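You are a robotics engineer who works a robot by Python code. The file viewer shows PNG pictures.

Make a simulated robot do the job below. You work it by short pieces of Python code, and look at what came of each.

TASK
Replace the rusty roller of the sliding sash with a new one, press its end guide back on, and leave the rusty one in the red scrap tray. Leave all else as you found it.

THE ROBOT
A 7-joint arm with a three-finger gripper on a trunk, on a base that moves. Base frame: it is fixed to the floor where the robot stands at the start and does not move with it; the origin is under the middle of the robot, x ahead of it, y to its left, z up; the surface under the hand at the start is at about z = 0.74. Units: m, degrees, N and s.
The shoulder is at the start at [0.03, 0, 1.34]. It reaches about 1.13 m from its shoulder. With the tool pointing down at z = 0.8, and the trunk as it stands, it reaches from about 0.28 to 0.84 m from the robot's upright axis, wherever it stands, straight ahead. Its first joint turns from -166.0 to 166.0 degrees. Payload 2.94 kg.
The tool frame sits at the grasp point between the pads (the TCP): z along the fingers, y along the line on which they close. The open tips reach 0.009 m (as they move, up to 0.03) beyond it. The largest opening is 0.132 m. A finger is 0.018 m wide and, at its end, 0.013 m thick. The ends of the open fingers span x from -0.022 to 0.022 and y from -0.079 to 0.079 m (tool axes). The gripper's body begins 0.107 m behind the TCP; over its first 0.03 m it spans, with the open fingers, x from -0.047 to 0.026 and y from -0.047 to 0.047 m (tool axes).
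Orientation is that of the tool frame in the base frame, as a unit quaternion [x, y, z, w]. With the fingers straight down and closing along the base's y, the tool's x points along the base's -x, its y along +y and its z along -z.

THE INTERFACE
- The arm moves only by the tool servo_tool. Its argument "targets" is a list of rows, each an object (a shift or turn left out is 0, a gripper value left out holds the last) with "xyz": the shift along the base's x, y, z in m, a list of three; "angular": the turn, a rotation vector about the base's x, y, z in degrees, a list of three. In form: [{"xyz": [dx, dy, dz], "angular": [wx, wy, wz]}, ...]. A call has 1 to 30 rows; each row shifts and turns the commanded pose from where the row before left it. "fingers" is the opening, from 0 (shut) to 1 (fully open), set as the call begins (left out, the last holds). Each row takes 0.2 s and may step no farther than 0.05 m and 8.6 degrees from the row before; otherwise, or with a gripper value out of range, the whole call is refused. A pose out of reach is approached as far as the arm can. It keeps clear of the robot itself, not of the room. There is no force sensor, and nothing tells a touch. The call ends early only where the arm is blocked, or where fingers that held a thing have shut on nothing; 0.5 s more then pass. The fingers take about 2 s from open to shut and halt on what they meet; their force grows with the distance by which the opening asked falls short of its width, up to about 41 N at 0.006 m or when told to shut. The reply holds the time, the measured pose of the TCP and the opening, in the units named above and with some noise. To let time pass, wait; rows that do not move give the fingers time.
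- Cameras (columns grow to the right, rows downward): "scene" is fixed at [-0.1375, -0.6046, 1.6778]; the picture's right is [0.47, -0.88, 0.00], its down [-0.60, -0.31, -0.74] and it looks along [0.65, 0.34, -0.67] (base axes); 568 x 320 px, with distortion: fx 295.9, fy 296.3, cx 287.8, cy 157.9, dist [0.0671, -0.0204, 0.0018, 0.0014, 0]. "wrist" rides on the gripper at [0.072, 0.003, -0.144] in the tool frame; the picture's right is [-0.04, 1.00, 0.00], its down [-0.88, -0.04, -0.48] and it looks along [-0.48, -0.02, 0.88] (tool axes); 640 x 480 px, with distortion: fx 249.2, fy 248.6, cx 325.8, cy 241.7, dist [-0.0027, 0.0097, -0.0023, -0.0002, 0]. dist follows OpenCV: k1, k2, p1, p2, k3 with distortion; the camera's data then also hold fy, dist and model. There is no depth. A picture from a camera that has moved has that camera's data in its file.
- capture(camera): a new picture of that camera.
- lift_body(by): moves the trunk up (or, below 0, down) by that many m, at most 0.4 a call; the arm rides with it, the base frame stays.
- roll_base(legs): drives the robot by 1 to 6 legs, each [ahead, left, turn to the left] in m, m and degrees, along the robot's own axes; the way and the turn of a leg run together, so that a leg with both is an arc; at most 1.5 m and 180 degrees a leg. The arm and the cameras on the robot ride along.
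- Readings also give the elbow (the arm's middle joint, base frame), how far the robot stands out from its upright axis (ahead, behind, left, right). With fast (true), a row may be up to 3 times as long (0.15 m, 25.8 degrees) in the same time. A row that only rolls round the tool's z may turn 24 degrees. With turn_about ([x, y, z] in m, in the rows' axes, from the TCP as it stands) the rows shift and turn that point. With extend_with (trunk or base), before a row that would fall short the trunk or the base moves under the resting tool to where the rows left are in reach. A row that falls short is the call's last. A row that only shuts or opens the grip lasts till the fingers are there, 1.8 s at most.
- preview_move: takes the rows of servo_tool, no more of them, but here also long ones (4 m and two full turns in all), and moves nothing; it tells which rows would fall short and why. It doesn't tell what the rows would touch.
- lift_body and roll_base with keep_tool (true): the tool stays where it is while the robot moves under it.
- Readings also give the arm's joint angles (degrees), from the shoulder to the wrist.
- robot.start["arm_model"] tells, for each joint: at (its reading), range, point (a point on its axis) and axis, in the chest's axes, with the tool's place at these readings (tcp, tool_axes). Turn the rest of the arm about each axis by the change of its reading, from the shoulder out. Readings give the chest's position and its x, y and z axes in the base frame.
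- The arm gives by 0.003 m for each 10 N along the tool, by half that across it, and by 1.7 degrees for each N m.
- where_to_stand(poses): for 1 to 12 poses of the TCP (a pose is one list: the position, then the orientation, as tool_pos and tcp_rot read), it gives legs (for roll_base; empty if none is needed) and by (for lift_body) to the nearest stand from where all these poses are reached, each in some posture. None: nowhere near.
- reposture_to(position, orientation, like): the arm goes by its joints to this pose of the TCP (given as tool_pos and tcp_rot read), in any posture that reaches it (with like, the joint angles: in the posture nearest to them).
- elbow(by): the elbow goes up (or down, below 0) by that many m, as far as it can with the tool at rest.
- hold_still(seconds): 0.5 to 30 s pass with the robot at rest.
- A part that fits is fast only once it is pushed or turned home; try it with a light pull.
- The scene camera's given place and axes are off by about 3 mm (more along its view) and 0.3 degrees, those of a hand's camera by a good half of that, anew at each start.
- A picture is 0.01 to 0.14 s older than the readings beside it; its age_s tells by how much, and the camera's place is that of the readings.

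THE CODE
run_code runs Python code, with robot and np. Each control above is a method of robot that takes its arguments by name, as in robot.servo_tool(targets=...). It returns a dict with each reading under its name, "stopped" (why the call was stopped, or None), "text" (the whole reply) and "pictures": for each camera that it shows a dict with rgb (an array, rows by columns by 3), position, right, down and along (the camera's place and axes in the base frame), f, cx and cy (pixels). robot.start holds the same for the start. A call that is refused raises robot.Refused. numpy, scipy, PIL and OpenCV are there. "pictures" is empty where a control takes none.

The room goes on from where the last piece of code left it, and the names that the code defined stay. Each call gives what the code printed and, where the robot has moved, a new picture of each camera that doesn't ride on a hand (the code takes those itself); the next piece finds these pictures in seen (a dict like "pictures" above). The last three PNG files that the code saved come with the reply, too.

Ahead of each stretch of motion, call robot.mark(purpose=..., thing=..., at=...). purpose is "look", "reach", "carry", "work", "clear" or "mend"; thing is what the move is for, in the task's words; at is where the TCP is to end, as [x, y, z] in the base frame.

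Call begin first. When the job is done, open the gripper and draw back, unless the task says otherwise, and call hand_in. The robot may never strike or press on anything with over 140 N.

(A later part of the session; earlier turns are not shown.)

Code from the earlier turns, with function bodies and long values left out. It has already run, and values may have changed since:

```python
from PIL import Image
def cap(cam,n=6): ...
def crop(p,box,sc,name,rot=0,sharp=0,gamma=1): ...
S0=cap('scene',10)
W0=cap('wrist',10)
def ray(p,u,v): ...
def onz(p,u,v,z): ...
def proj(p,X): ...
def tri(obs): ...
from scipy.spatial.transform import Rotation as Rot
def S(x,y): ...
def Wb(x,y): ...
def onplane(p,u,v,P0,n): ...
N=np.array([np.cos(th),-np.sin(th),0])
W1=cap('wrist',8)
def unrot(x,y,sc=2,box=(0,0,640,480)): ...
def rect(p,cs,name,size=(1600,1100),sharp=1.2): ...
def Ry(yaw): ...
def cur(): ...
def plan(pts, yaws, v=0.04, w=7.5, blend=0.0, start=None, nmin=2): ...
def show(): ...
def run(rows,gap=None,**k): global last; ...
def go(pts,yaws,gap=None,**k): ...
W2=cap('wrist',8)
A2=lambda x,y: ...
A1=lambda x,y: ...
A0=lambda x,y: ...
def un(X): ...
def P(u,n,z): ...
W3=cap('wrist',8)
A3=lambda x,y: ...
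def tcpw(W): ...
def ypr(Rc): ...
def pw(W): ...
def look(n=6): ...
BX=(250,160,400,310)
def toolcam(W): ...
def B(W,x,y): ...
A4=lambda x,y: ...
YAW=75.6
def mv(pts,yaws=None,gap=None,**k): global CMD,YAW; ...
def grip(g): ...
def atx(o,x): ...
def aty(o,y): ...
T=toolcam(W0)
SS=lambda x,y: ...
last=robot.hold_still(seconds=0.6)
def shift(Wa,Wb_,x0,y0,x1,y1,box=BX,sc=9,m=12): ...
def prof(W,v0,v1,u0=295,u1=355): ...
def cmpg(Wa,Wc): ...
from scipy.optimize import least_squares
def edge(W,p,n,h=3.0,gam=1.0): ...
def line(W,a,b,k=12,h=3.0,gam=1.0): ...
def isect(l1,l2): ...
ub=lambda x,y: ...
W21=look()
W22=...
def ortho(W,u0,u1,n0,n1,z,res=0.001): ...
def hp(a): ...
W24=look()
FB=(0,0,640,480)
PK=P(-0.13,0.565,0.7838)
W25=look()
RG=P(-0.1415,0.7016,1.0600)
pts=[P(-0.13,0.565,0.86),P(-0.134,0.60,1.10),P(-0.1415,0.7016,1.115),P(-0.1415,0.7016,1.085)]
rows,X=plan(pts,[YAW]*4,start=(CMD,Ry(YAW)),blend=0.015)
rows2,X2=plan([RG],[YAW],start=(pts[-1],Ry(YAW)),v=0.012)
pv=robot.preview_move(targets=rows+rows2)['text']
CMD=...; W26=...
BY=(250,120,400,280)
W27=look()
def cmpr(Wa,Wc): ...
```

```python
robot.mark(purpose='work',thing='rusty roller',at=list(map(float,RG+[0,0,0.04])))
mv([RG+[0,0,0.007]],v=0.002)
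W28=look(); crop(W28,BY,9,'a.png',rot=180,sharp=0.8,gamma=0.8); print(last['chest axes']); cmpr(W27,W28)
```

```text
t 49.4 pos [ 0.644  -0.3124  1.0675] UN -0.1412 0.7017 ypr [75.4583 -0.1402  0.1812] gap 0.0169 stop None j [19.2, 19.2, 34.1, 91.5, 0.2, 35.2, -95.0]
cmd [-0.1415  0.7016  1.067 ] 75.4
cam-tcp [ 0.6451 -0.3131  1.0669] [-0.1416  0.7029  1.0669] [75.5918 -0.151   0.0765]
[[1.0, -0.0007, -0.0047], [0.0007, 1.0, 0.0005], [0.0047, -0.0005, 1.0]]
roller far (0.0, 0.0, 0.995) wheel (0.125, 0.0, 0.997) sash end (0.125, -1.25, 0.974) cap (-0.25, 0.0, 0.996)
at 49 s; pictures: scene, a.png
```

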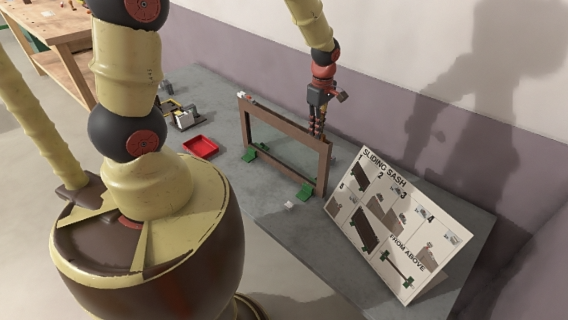

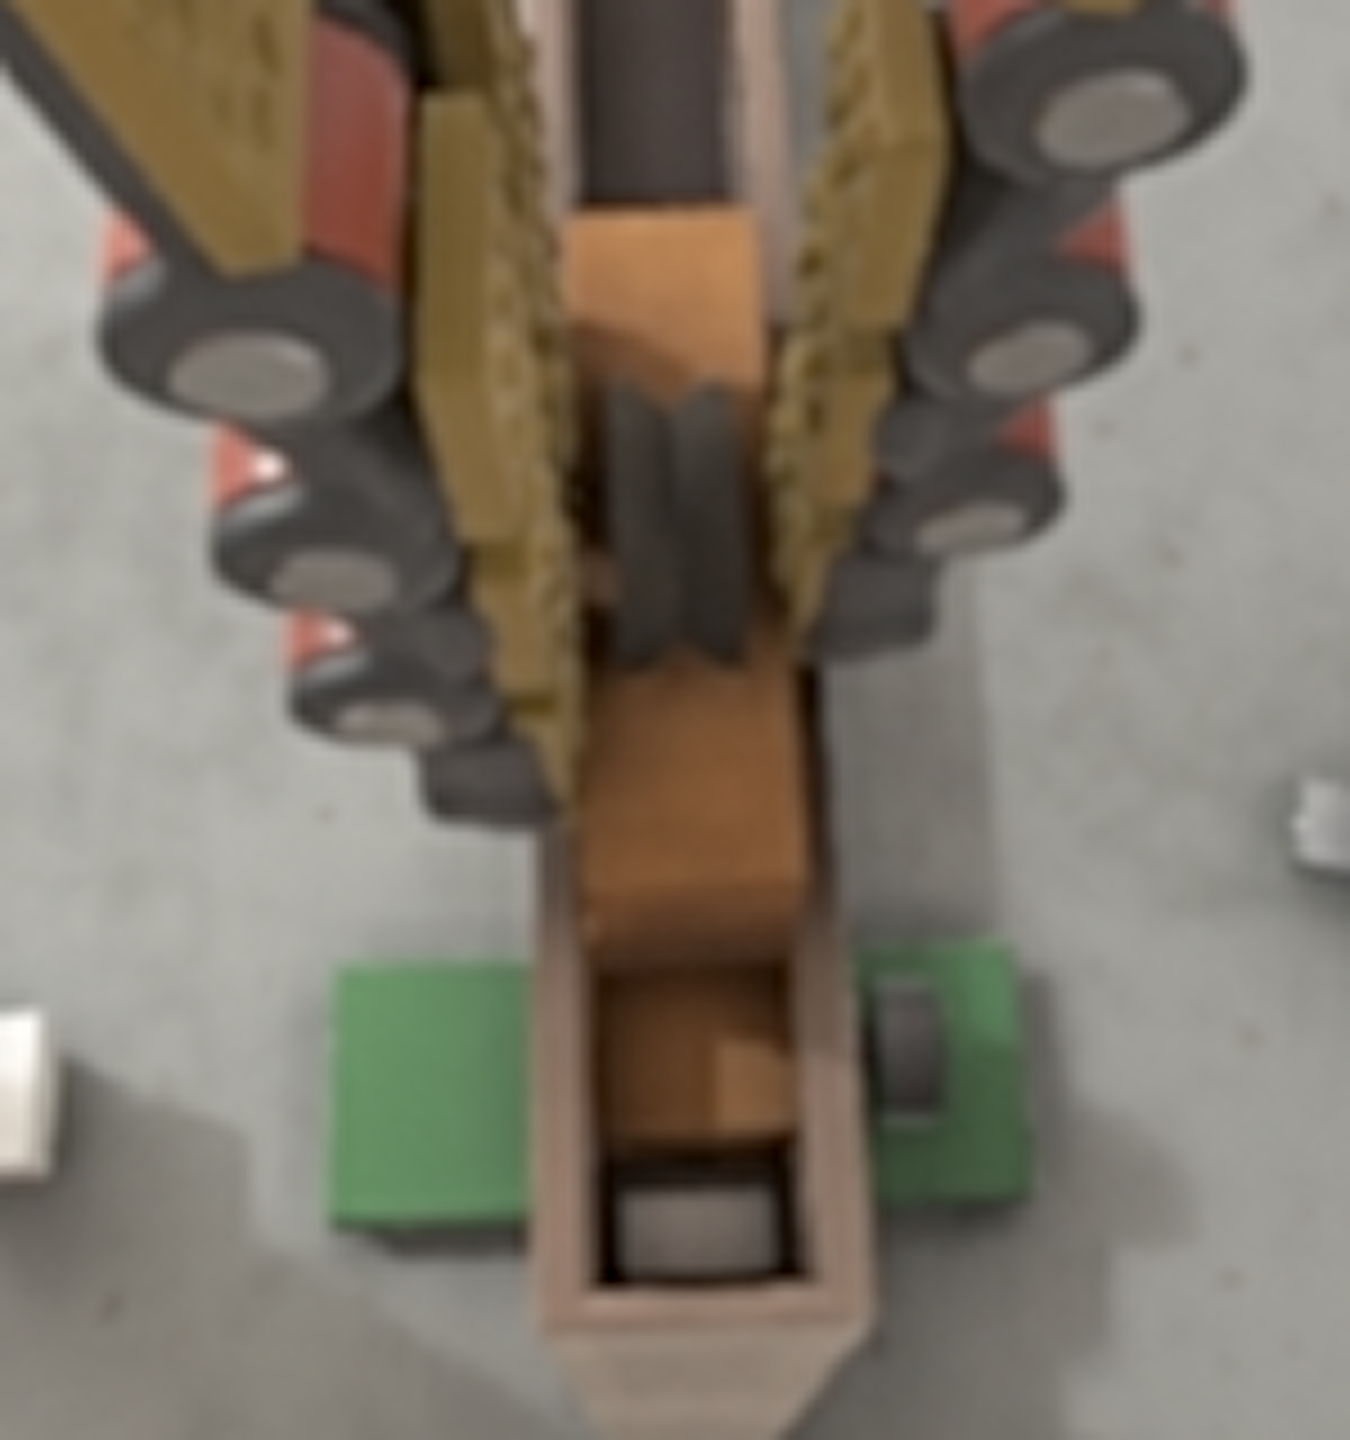

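```python
mv([RG+[0,0,0.036]],v=0.006)
W29=look(); crop(W29,BY,9,'a.png',rot=180,sharp=0.8,gamma=0.8); print(last['chest axes']); cmpr(W27,W29)
S29=cap('scene',20); crop(S29,(298,112,338,152),25,'b.png',sharp=0.6,gamma=0.9)
Sc=lambda x,y:(S0,110+(x+.5)/10-.5,65+(y+.5)/10-.5)
cs=[]
for o in [[Sc(725,795),(W2,*unrot(186,338)),(W0,1225/2,486/2)],[Sc(908,693),(W2,*unrot(259,303)),(W0,1172/2,545/2)],[Sc(897,930),(W2,*unrot(224,399)),(W0,1120/2,458/2)]]:
    X,e=tri(o); print(un(X),np.round(e,4))
for z in (0.765,0.77):
    c=np.array([un(onz(*Sc(*xy),z)) for xy in [(725,795),(908,693),(1090,820),(897,930)]]); print(c,c.mean(0))
    print([un(onz(W2,*unrot(*xy),z)) for xy in [(186,338),(259,303),(224,399)]])
```

```text
t 51.2 pos [ 0.6453 -0.312   1.0961] UN -0.1405 0.7029 ypr [75.4583 -0.1402  0.1812] gap 0.0169 stop None j [19.3, 16.9, 32.7, 92.2, 0.2, 38.2, -95.0]
cmd [-0.1415  0.7016  1.096 ] 75.4
cam-tcp [ 0.6453 -0.3126  1.0954] [-0.1411  0.703   1.0954] [75.5296 -0.1506  0.1097]
[[1.0, -0.0007, -0.0047], [0.0007, 1.0, 0.0005], [0.0047, -0.0005, 1.0]]
roller far (0.625, -0.125, 0.937) wheel (0.125, 0.0, 0.981) sash end (1.0, -5.5, 0.698) cap (-0.25, 0.0, 0.995)
[0.508  0.4991 0.7544] [0.0024 0.0015 0.0038]
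[0.5038 0.6023 0.7575] [0.0035 0.0017 0.003 ]
[0.3567 0.4938 0.7547] [0.0075 0.0069 0.0143]
[[0.4977 0.4925 0.765 ]
 [0.5    0.5985 0.765 ]
 [0.3542 0.5979 0.765 ]
 [0.3566 0.4904 0.765 ]] [0.4271 0.5448 0.765 ]
[array([0.4933, 0.4999, 0.765 ]), array([0.4905, 0.6011, 0.765 ]), array([0.3549, 0.4951, 0.765 ])]
[[0.4915 0.4899 0.77  ]
 [0.4939 0.5953 0.77  ]
 [0.3488 0.5948 0.77  ]
 [0.3513 0.4878 0.77  ]] [0.4214 0.5419 0.77  ]
[array([0.4858, 0.5009, 0.77  ]), array([0.483 , 0.6011, 0.77  ]), array([0.3487, 0.4961, 0.77  ])]
at 51 s; pictures: scene, a.png, b.png
```

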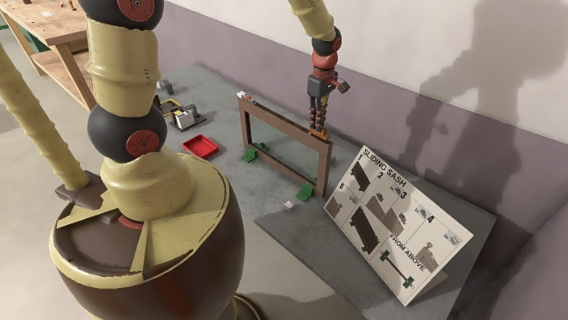

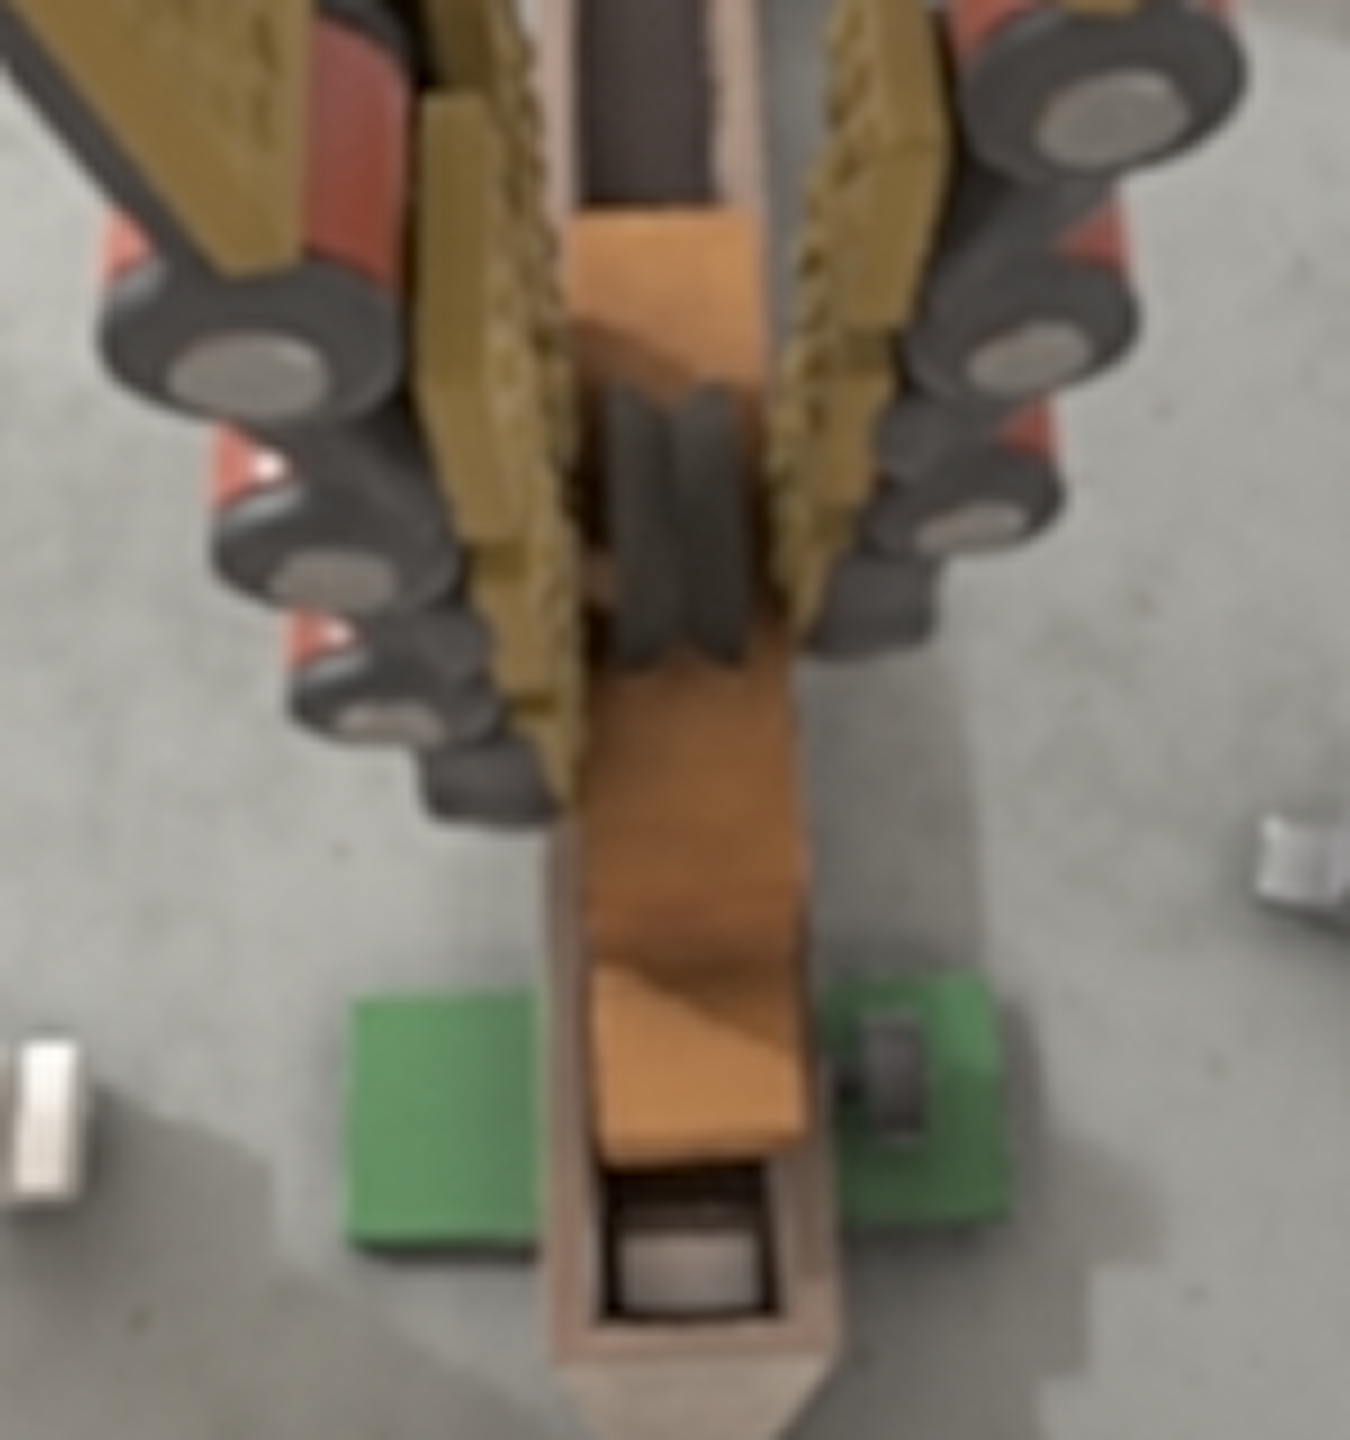

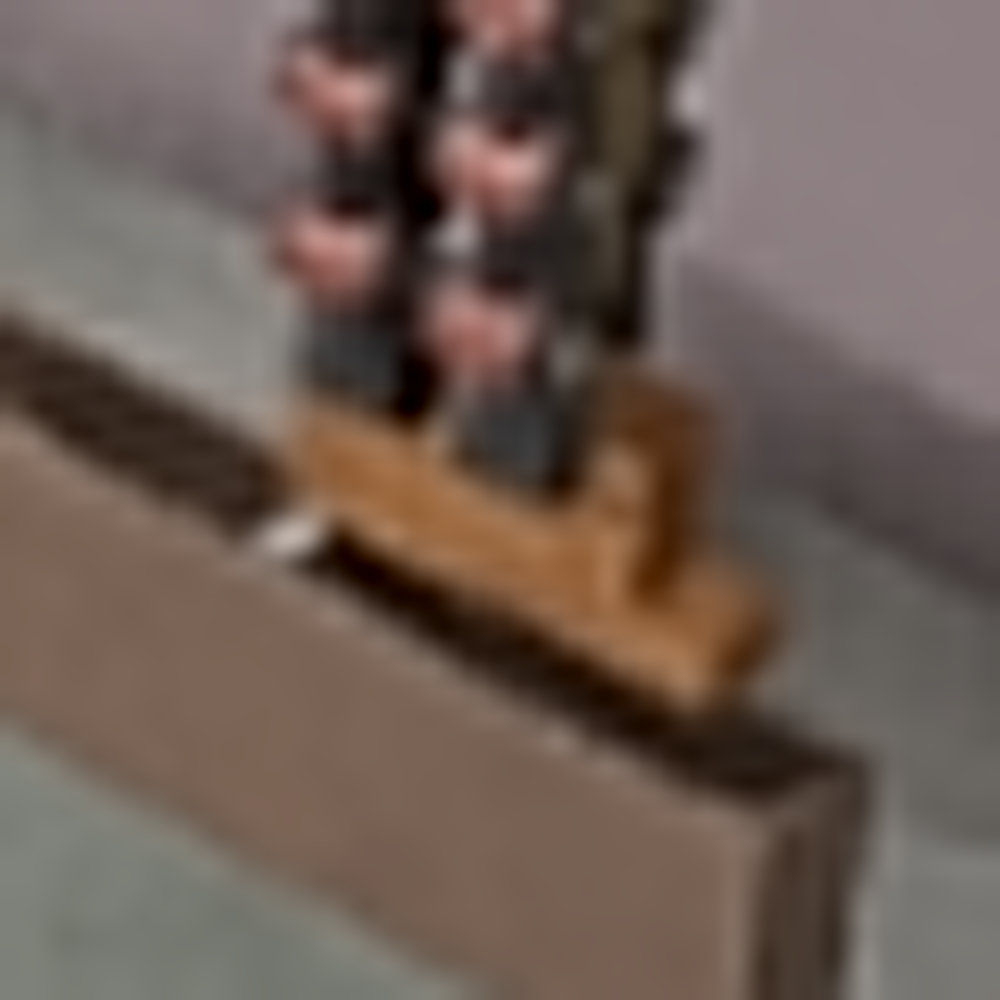

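```python
TR=P(0.438,0.548,0.797)
robot.mark(purpose='carry',thing='rusty roller',at=list(map(float,TR)))
pts=[P(-0.135,0.69,1.112),P(-0.03,0.585,1.10),P(0.425,0.548,0.89),P(0.438,0.548,0.825)]
rows,X=plan(pts,[YAW]*4,start=(CMD,Ry(YAW)),blend=0.02,v=0.047)
pv=robot.preview_move(targets=rows)['text']; print(len(rows),pv)
if 'every row' in pv:
    mv(pts,blend=0.02,v=0.047)
    W30=look(); crop(W30,FB,2,'a.png',rot=180,sharp=0.8); print(last['chest axes']); cmpr(W29,W30)
```

```text
18 every row is in reach
t 55.9 pos [0.642  0.2877 0.8271] UN 0.4393 0.5495 ypr [75.4584 -0.0496  0.2514] gap 0.0169 stop None j [-38.6, 56.3, 31.7, 60.7, 0.4, 31.0, -37.3]
cmd [0.438 0.548 0.825] 75.4
cam-tcp [0.6423 0.286  0.8248] [0.4377 0.5502 0.8248] [75.4365 -0.0357  0.0758]
[[1.0, -0.0007, -0.0052], [0.0007, 1.0, -0.0047], [0.0052, 0.0047, 1.0]]
roller far (1.0, -0.5, 0.658) wheel (0.125, 0.0, 0.968) sash end (-1.75, 5.75, 0.519) cap (-4.0, -1.625, 0.614)
at 56 s; pictures: scene, a.png
```

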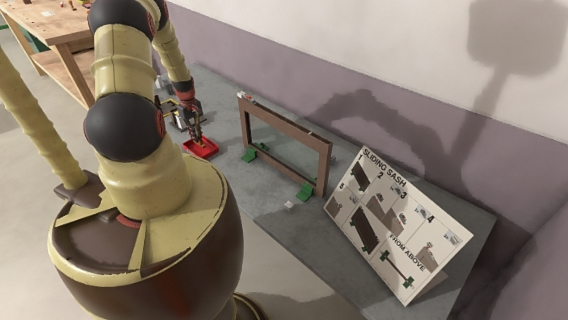

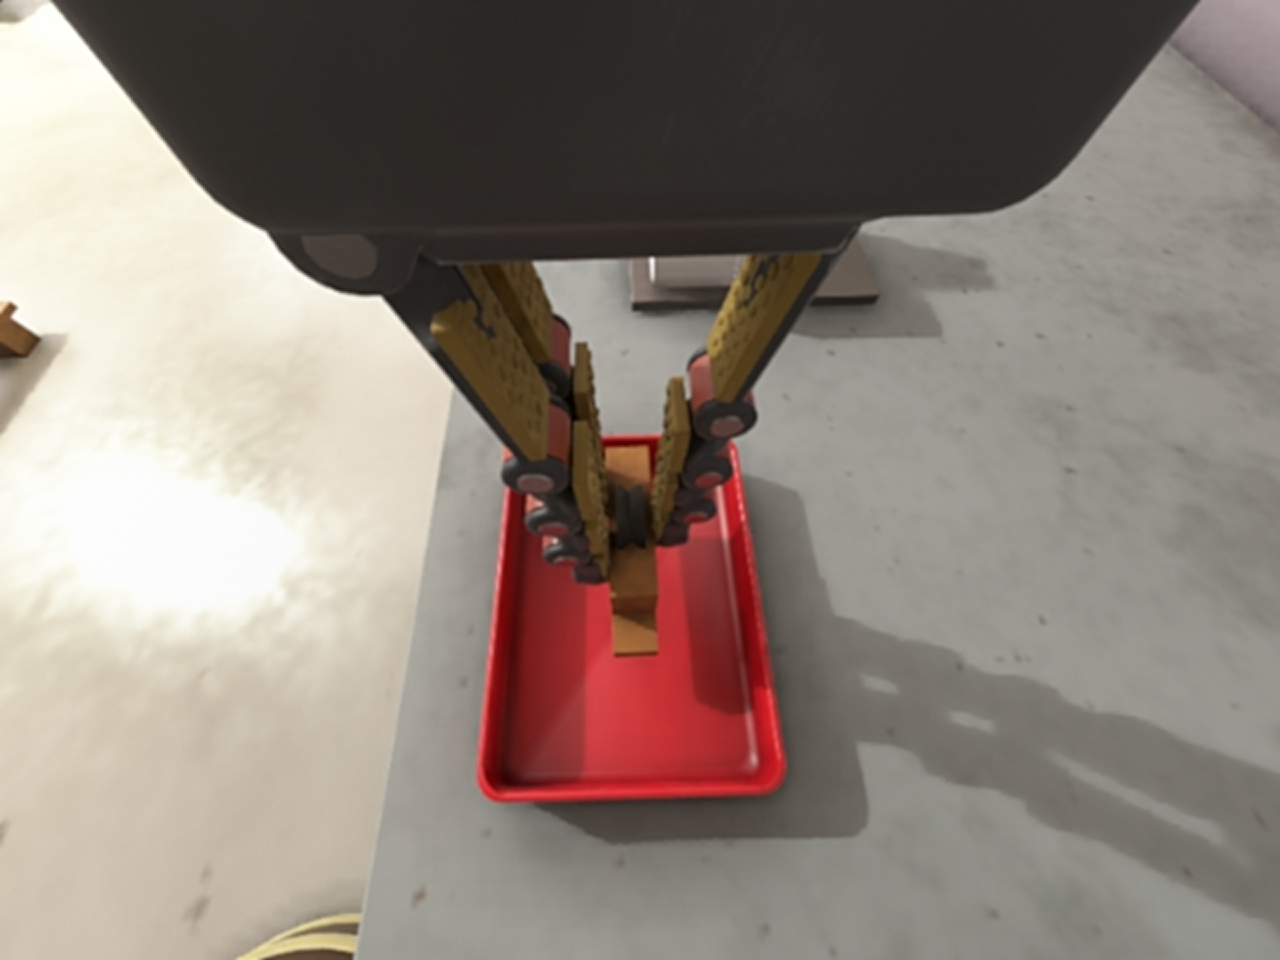

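```python
mv([P(0.438,0.548,0.7955)],v=0.01)
W31=look(); print(last['chest axes']); crop(W31,BY,9,'a.png',rot=180,sharp=0.8,gamma=0.8); cmpr(W30,W31)
# new roller from the earlier views
ims=[ortho(W,-0.14,-0.03,0.82,0.95,0.771,res=0.00025) for W in (W3,W21,W29,W2,W22,W1)]
im=np.vstack([np.hstack(ims[:3]),np.hstack(ims[3:])])
Image.fromarray(np.clip(im*1.3,0,255).astype(np.uint8)).save('b.png')
```

```text
t 57.1 pos [0.6416 0.2882 0.803 ] UN 0.4397 0.549 ypr [75.4584 -0.0496  0.2514] gap 0.0169 stop None j [-38.6, 59.8, 31.2, 58.2, 0.3, 30.6, -37.2]
cmd [0.438  0.548  0.7955] 75.4
cam-tcp [0.6426 0.286  0.8021] [0.4377 0.5506 0.8021] [75.4857 -0.0597 -0.0459]
[[1.0, -0.0007, -0.0039], [0.0007, 1.0, -0.0036], [0.0039, 0.0036, 1.0]]
roller far (-0.25, 0.25, 0.922) wheel (0.0, 0.0, 0.996) sash end (6.5, -12.0, 0.945) cap (0.125, 0.125, 0.971)
at 57 s; pictures: scene, a.png, b.png
```

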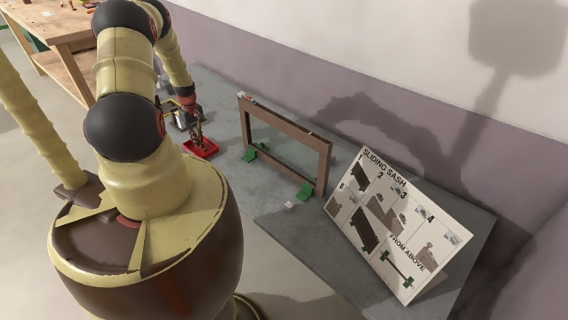

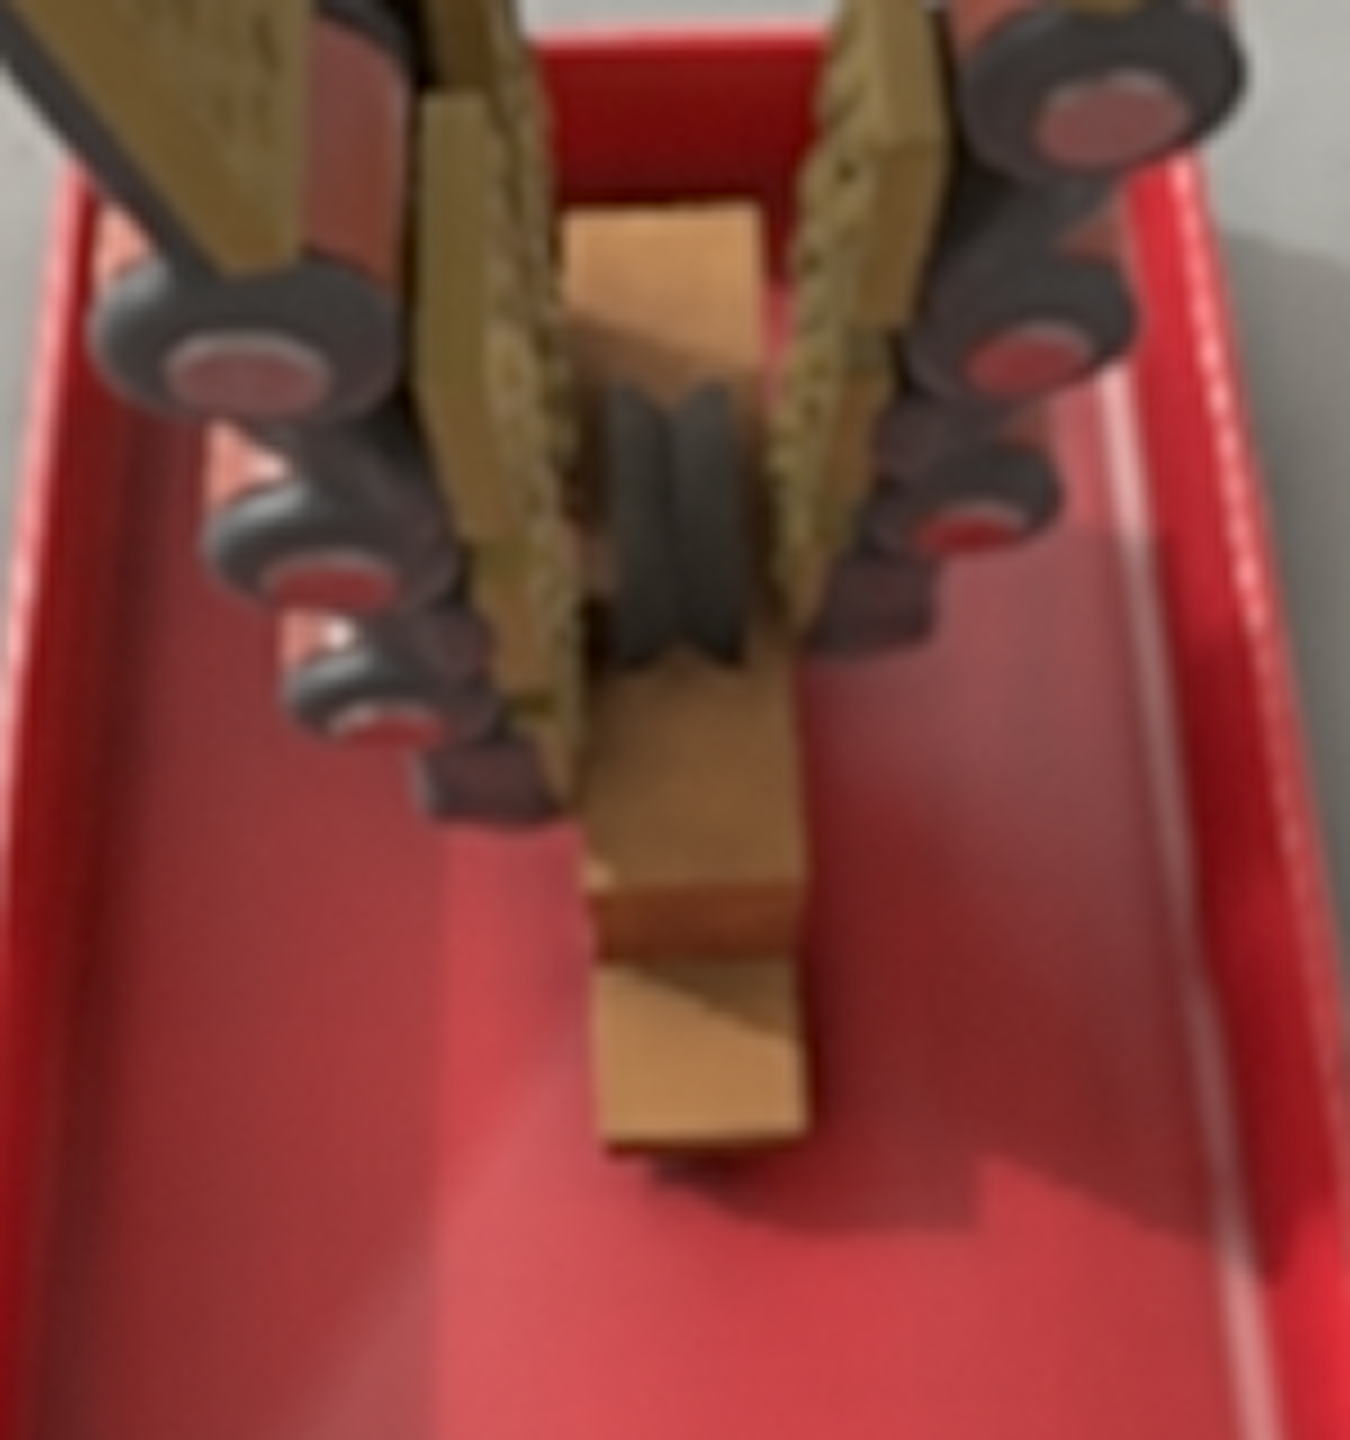

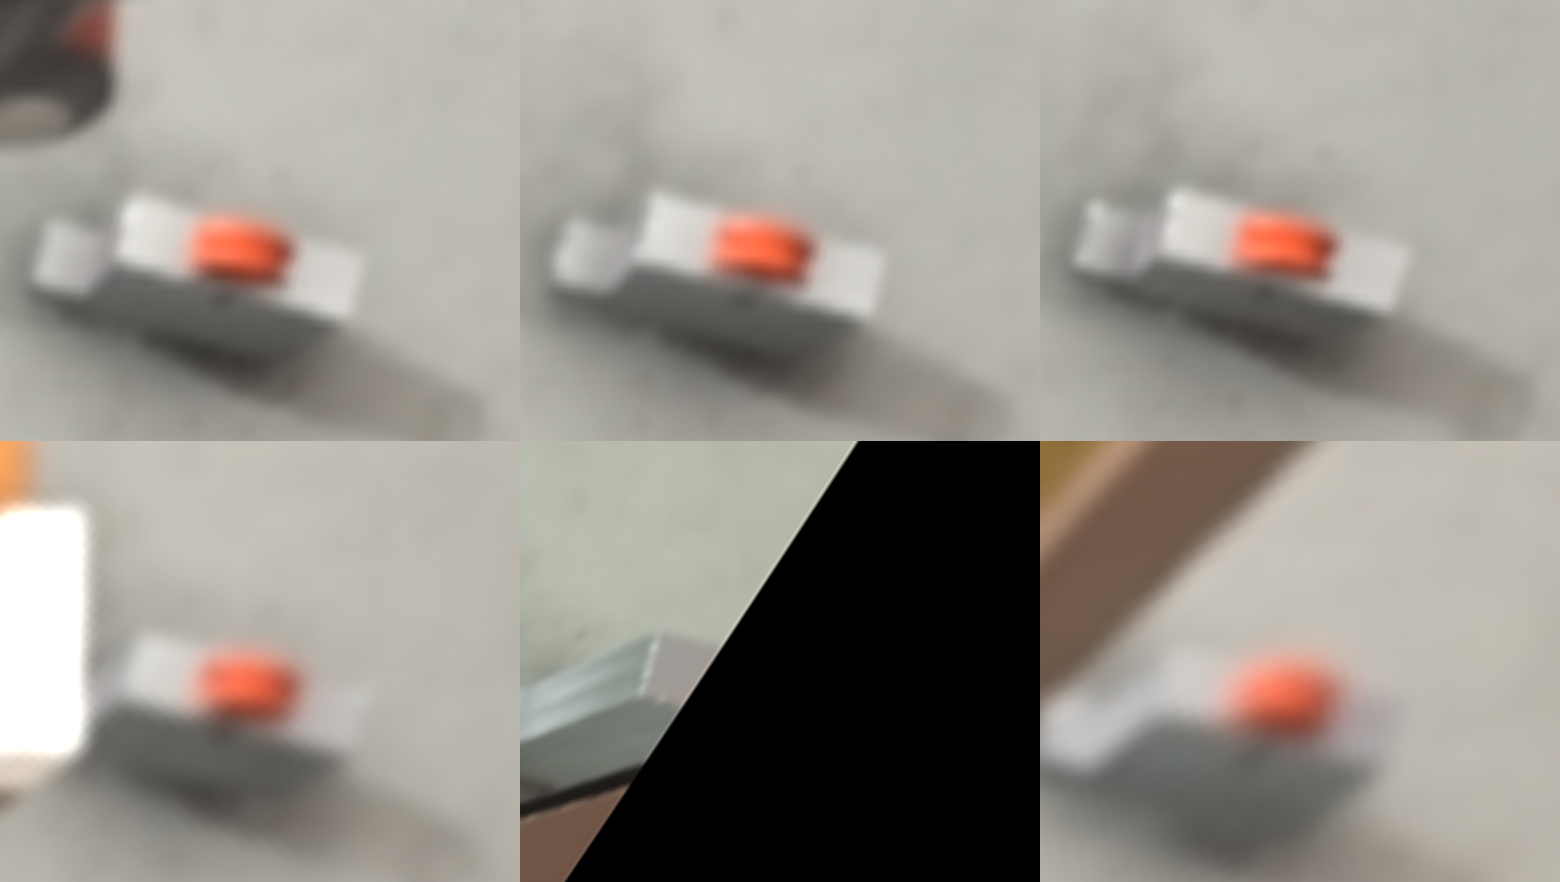

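```python
robot.mark(purpose='clear',thing='rusty roller',at=list(map(float,P(0.438,0.548,0.802))))
mv([P(0.438,0.548,0.802)],gap=0.040,v=0.007)
W32=look(); crop(W32,BY,9,'b.png',rot=180,sharp=0.8,gamma=0.8)
NR=P(-0.0939,0.8803,0.796)
pts=[P(0.436,0.548,0.87),P(0.24,0.585,1.115),P(0.0,0.80,1.125),P(-0.09,0.875,1.02),P(-0.0939,0.8803,0.835)]; ys=[75.4,45,-5,-25,-28]
rows,X=plan(pts,ys,start=(CMD,Ry(YAW)),blend=0.025,v=0.047,w=8)
print(np.array([un(x) for x in X]))
pv=robot.preview_move(targets=rows)['text']; print(len(rows),pv)
if 'every row' in pv and last['finger_gap']>0.037:
    robot.mark(purpose='reach',thing='new roller',at=list(map(float,NR)))
    mv(pts,ys,blend=0.025,v=0.047,w=8)
    print(last['text'])
    W33=look(); crop(W33,FB,2,'a.png',rot=180,sharp=0.8); crop(W33,BY,9,'c.png',rot=180,sharp=0.8)
```

```text
t 58.2 pos [0.6418 0.2887 0.8019] UN 0.4402 0.5491 ypr [75.4588  0.1111  0.2308] gap 0.0396 stop None j [-38.7, 59.4, 31.4, 58.5, 0.3, 30.5, -37.1]
cmd [0.438 0.548 0.802] 75.4
cam-tcp [0.642  0.286  0.8021] [0.4376 0.5499 0.8021] [75.5045  0.0179 -0.0178]
[[ 0.438   0.548   0.802 ]
 [ 0.4375  0.548   0.8172]
 [ 0.4352  0.5483  0.847 ]
 [ 0.4202  0.551   0.8874]
 [ 0.3933  0.5561  0.9233]
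 [ 0.365   0.5614  0.9587]
 [ 0.3368  0.5667  0.9941]
 [ 0.3085  0.5721  1.0294]
 [ 0.2802  0.5774  1.0647]
 [ 0.2515  0.5845  1.0978]
 [ 0.2201  0.6037  1.1144]
 [ 0.1864  0.633   1.1172]
 [ 0.1524  0.6634  1.1186]
 [ 0.1185  0.6939  1.1201]
 [ 0.0845  0.7243  1.1215]
 [ 0.0506  0.7547  1.1229]
 [ 0.0171  0.7846  1.1225]
 [-0.0129  0.8106  1.1078]
 [-0.0394  0.8328  1.079 ]
 [-0.0652  0.8544  1.0485]
 [-0.0853  0.8712  1.0144]
 [-0.0909  0.8763  0.9716]
 [-0.092   0.8777  0.9261]
 [-0.0929  0.879   0.8806]
 [-0.0936  0.8799  0.8502]
 [-0.0939  0.8803  0.835 ]]
25 every row is in reach
t 64.6 pos [ 0.8284 -0.3099  0.8343] UN -0.0926 0.8796 ypr [-28.128    0.139    0.0833] gap 0.0401 stop None j [14.3, 64.5, 25.0, 50.1, 0.2, 40.0, 13.7]
cmd [-0.0939  0.8803  0.835 ] -28
time: 64.6
tool_pos: [0.8284, -0.3099, 0.8343]
tcp_rot: [0.243, 0.97, 0.001, -0.001]
finger_gap: 0.0401
joint angles: [14.3, 64.5, 25.0, 50.1, 0.2, 40.0, 13.7]
elbow: [0.5332, -0.238, 1.3971]
joints allow a turn about the tool's z of: [150.0, -180.0]
trunk travel left (down, up): [-0.404, 0.136]
robot x, y, heading: [0.0899, -0.1308, 0.1]
stands out: [0.801, 0.28, 0.273, 0.27]
chest position: [0.0989, -0.1312, 1.3388]
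chest axes: [[1.0, -0.0007, -0.0067], [0.0007, 1.0, 0.0006], [0.0067, -0.0006, 1.0]]
cam-tcp [ 0.8301 -0.3094  0.8345] [-0.0917  0.8811  0.8345] [-28.0105   0.0424  -0.0728]
at 65 s; pictures: scene, b.png, a.png, c.png
```

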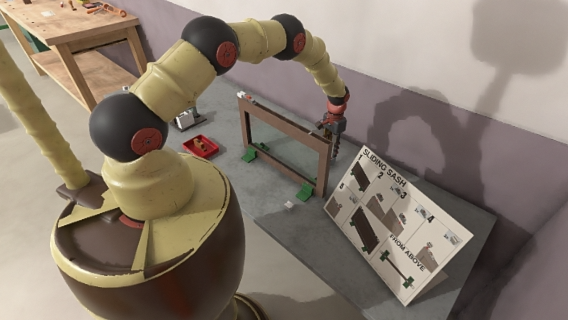

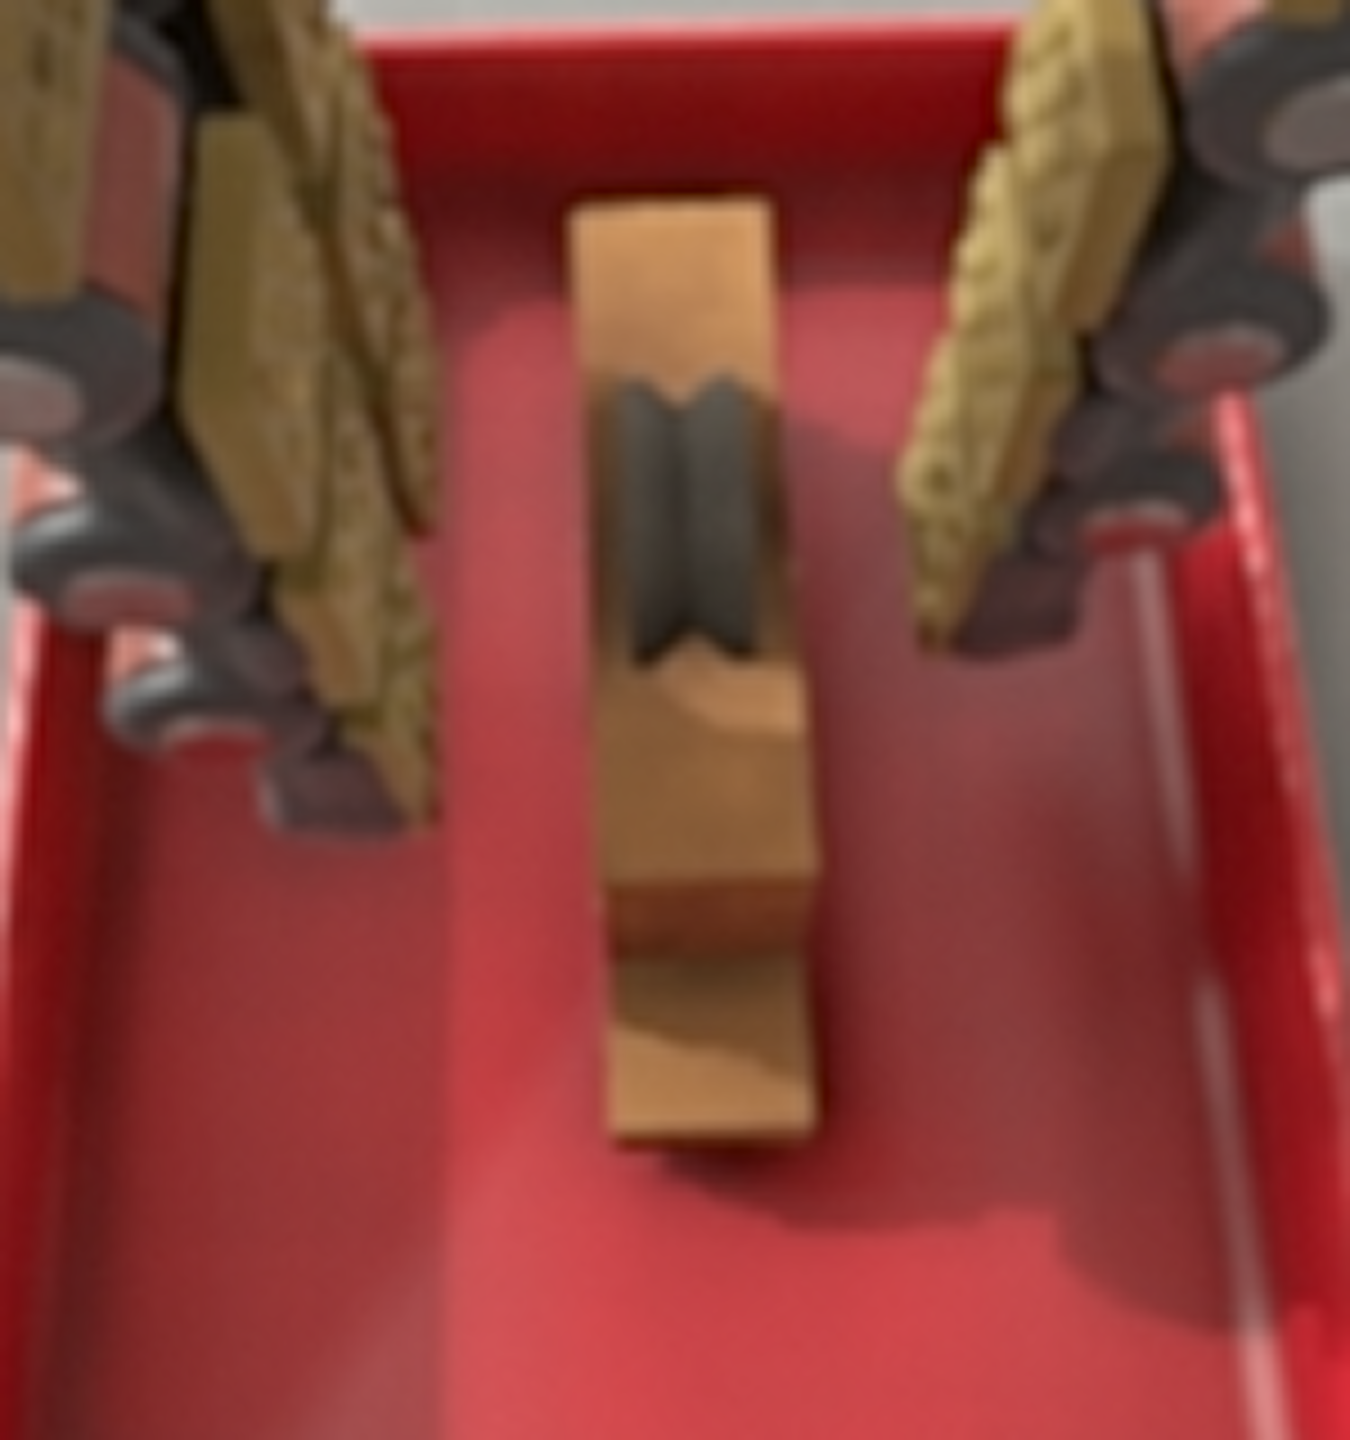

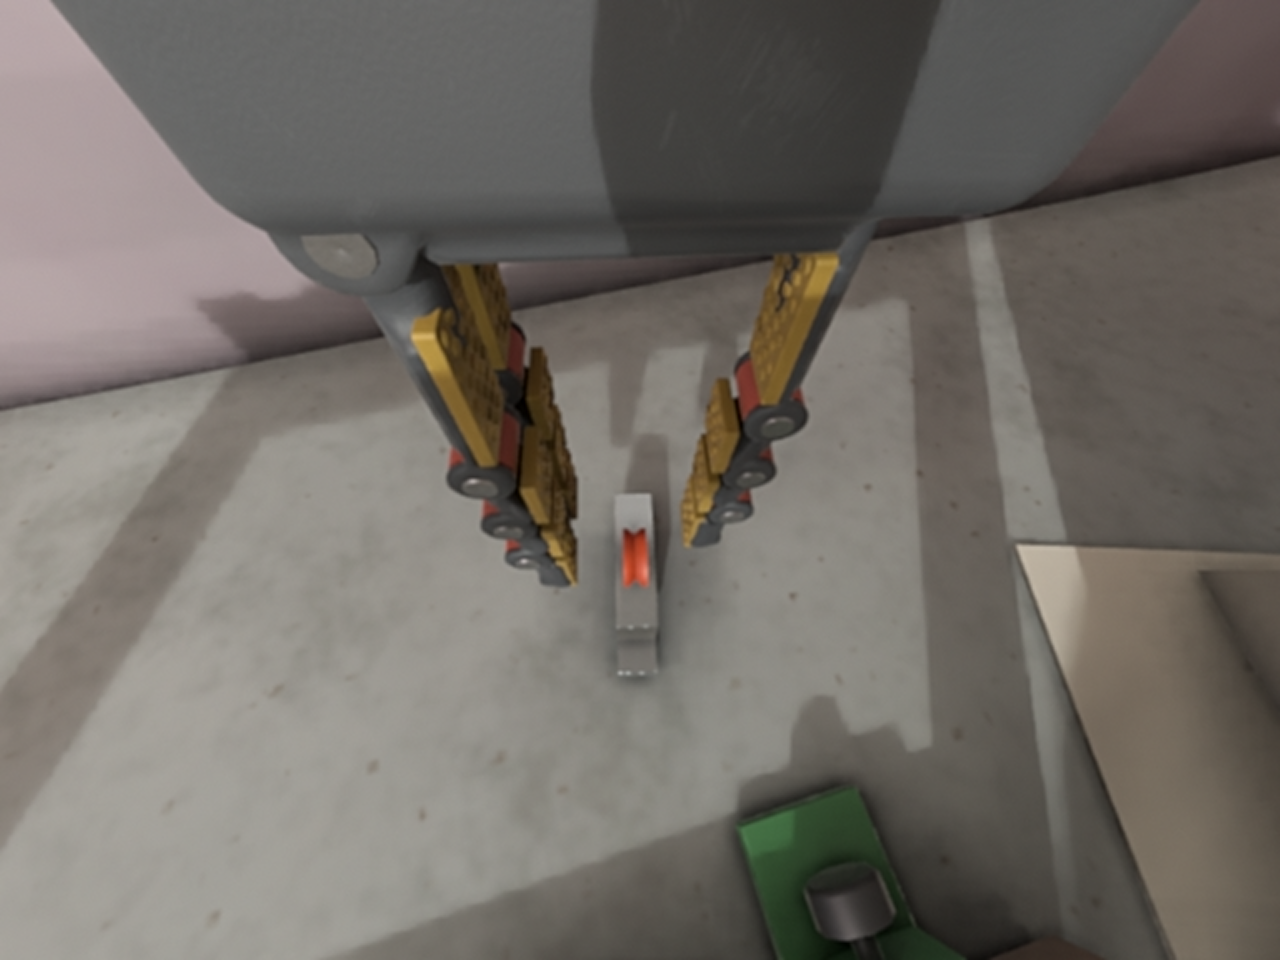

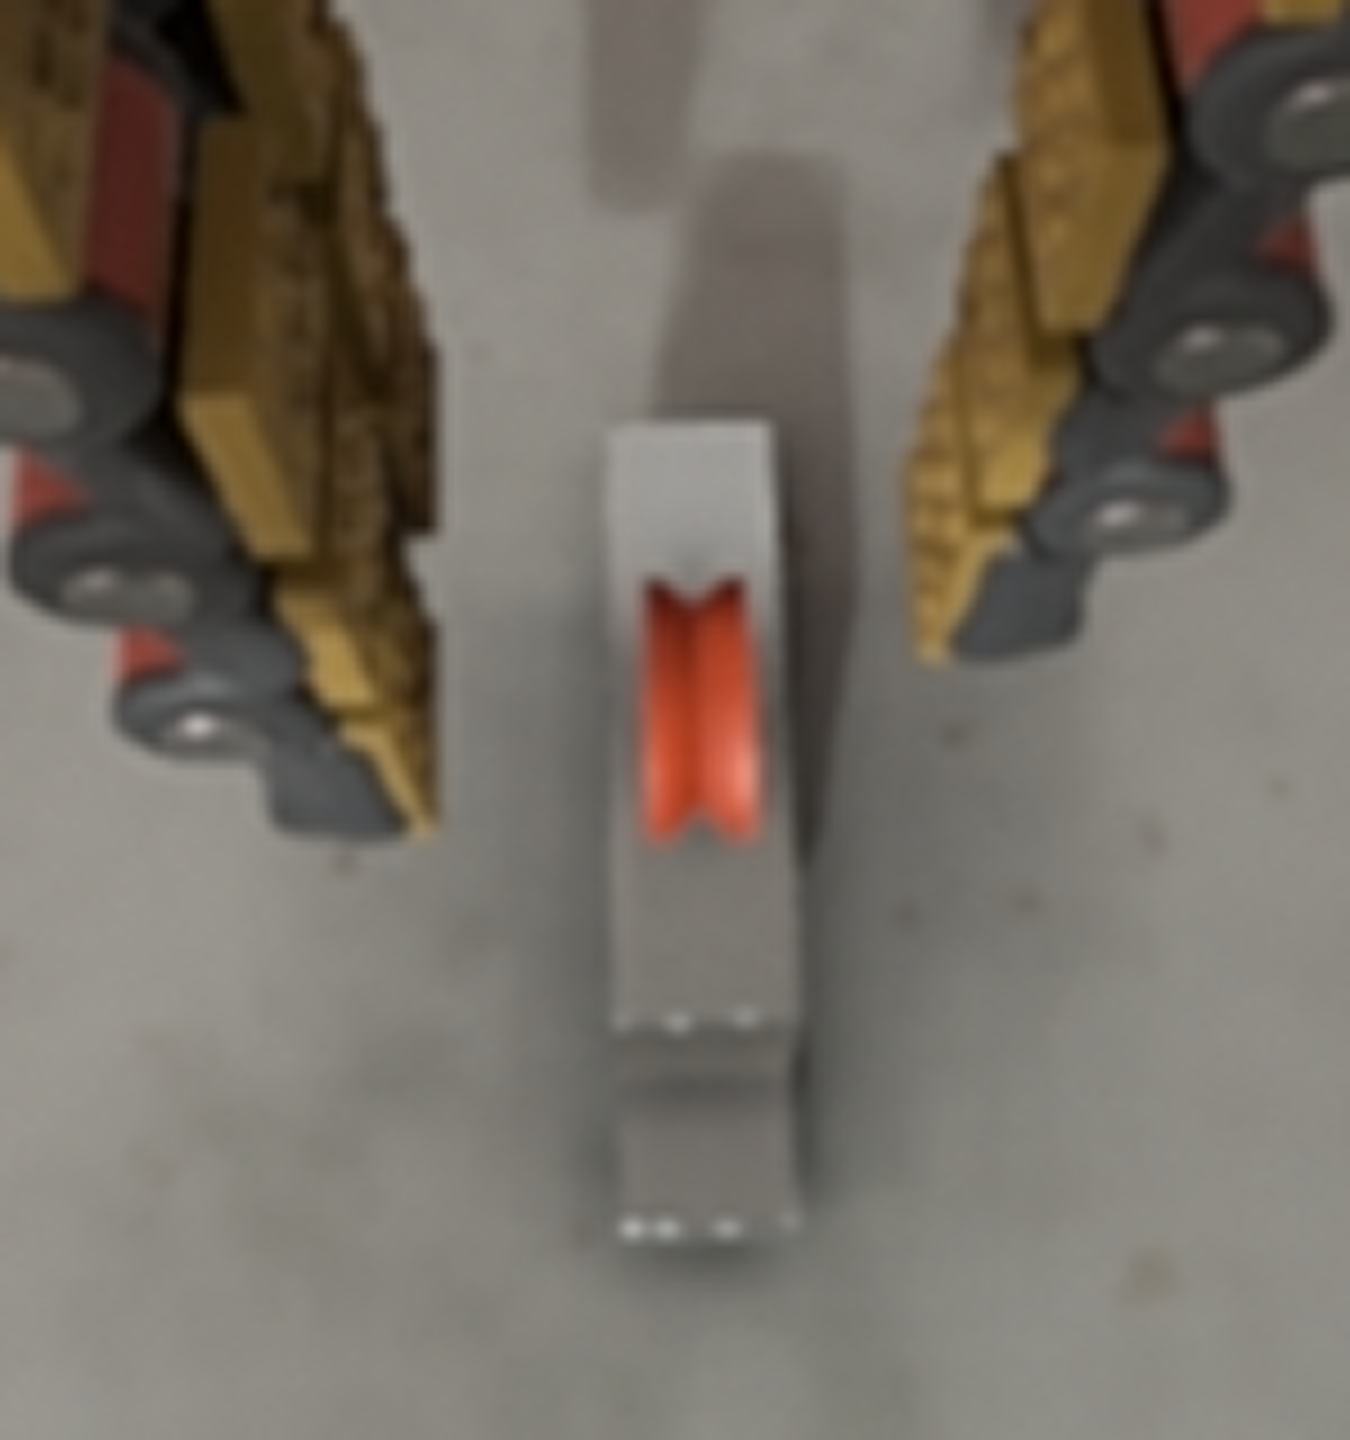

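```python
uy=lambda x,y:unrot(x,y,9,BY)
ref=[(563,208),(762,203),(585,890),(805,882),(603,1141),(808,1133)]
zr=[0.022]*4+[0.046]*2
M=np.array([onz(T,*uy(*p),z) for p,z in zip(ref,zr)]); print(M)
def fit(px,M=M,fixz=None,uf=uy):
    uv=np.array([uf(*p) for p in px])
    def f(q):
        t=q[:3].copy()
        if fixz is not None: t[2]=fixz
        return (proj(T,Rot.from_euler('z',q[3],degrees=True).apply(M)+t/1000)-uv).ravel()
    rs=least_squares(f,np.zeros(4)); return rs.x,np.round(rs.fun,2)
new=[(606,426),(772,420),(614,1026),(802,1018),(620,1230),(797,1224)]
print(fit(new)); print(fit(new,fixz=39)); print(fit(new,fixz=36))
```

```text
[[-0.0312  0.0072  0.022 ]
 [-0.0309 -0.0101  0.022 ]
 [ 0.0284  0.0069  0.022 ]
 [ 0.0285 -0.0095  0.022 ]
 [ 0.0424  0.0066  0.046 ]
 [ 0.0425 -0.01    0.046 ]]
(array([ 2.1721, -1.854 , 38.402 ,  1.176 ]), array([ 0.28,  0.31, -0.21, -0.21,  0.01,  0.18,  0.46, -0.38, -0.46,
        0.22, -0.1 , -0.1 ]))
(array([ 2.0305, -1.8696,  0.0135,  1.1755]), array([ 0.25,  0.16, -0.19, -0.36, -0.02,  0.21,  0.49, -0.35, -0.49,
        0.31, -0.07, -0.02]))
(array([ 2.7404, -1.7916,  0.9936,  1.1781]), array([ 0.39,  0.92, -0.3 ,  0.4 ,  0.13,  0.07,  0.33, -0.49, -0.36,
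       -0.14, -0.22, -0.46]))
at 65 s; pictures: none, as the robot has not moved
```

```python
NR=CMD+Ry(YAW).apply([0.00215,-0.00185,0.038])
mv([NR],[YAW-1.18],v=0.012)
W34=look(); crop(W34,BY,9,'a.png',rot=180,sharp=0.8)
```

```text
t 66.4 pos [ 0.8281 -0.3129  0.798 ] UN -0.0956 0.8801 ypr [-29.2949  -0.0818   0.1398] gap 0.0401 stop None j [14.4, 69.0, 24.5, 47.2, 0.2, 38.8, 14.5]
cmd [-0.0952  0.8778  0.797 ] -29.18
cam-tcp [ 0.8284 -0.3117  0.7969] [-0.0944  0.8801  0.7969] [-29.141   -0.0716   0.0253]
at 66 s; pictures: scene, a.png
```

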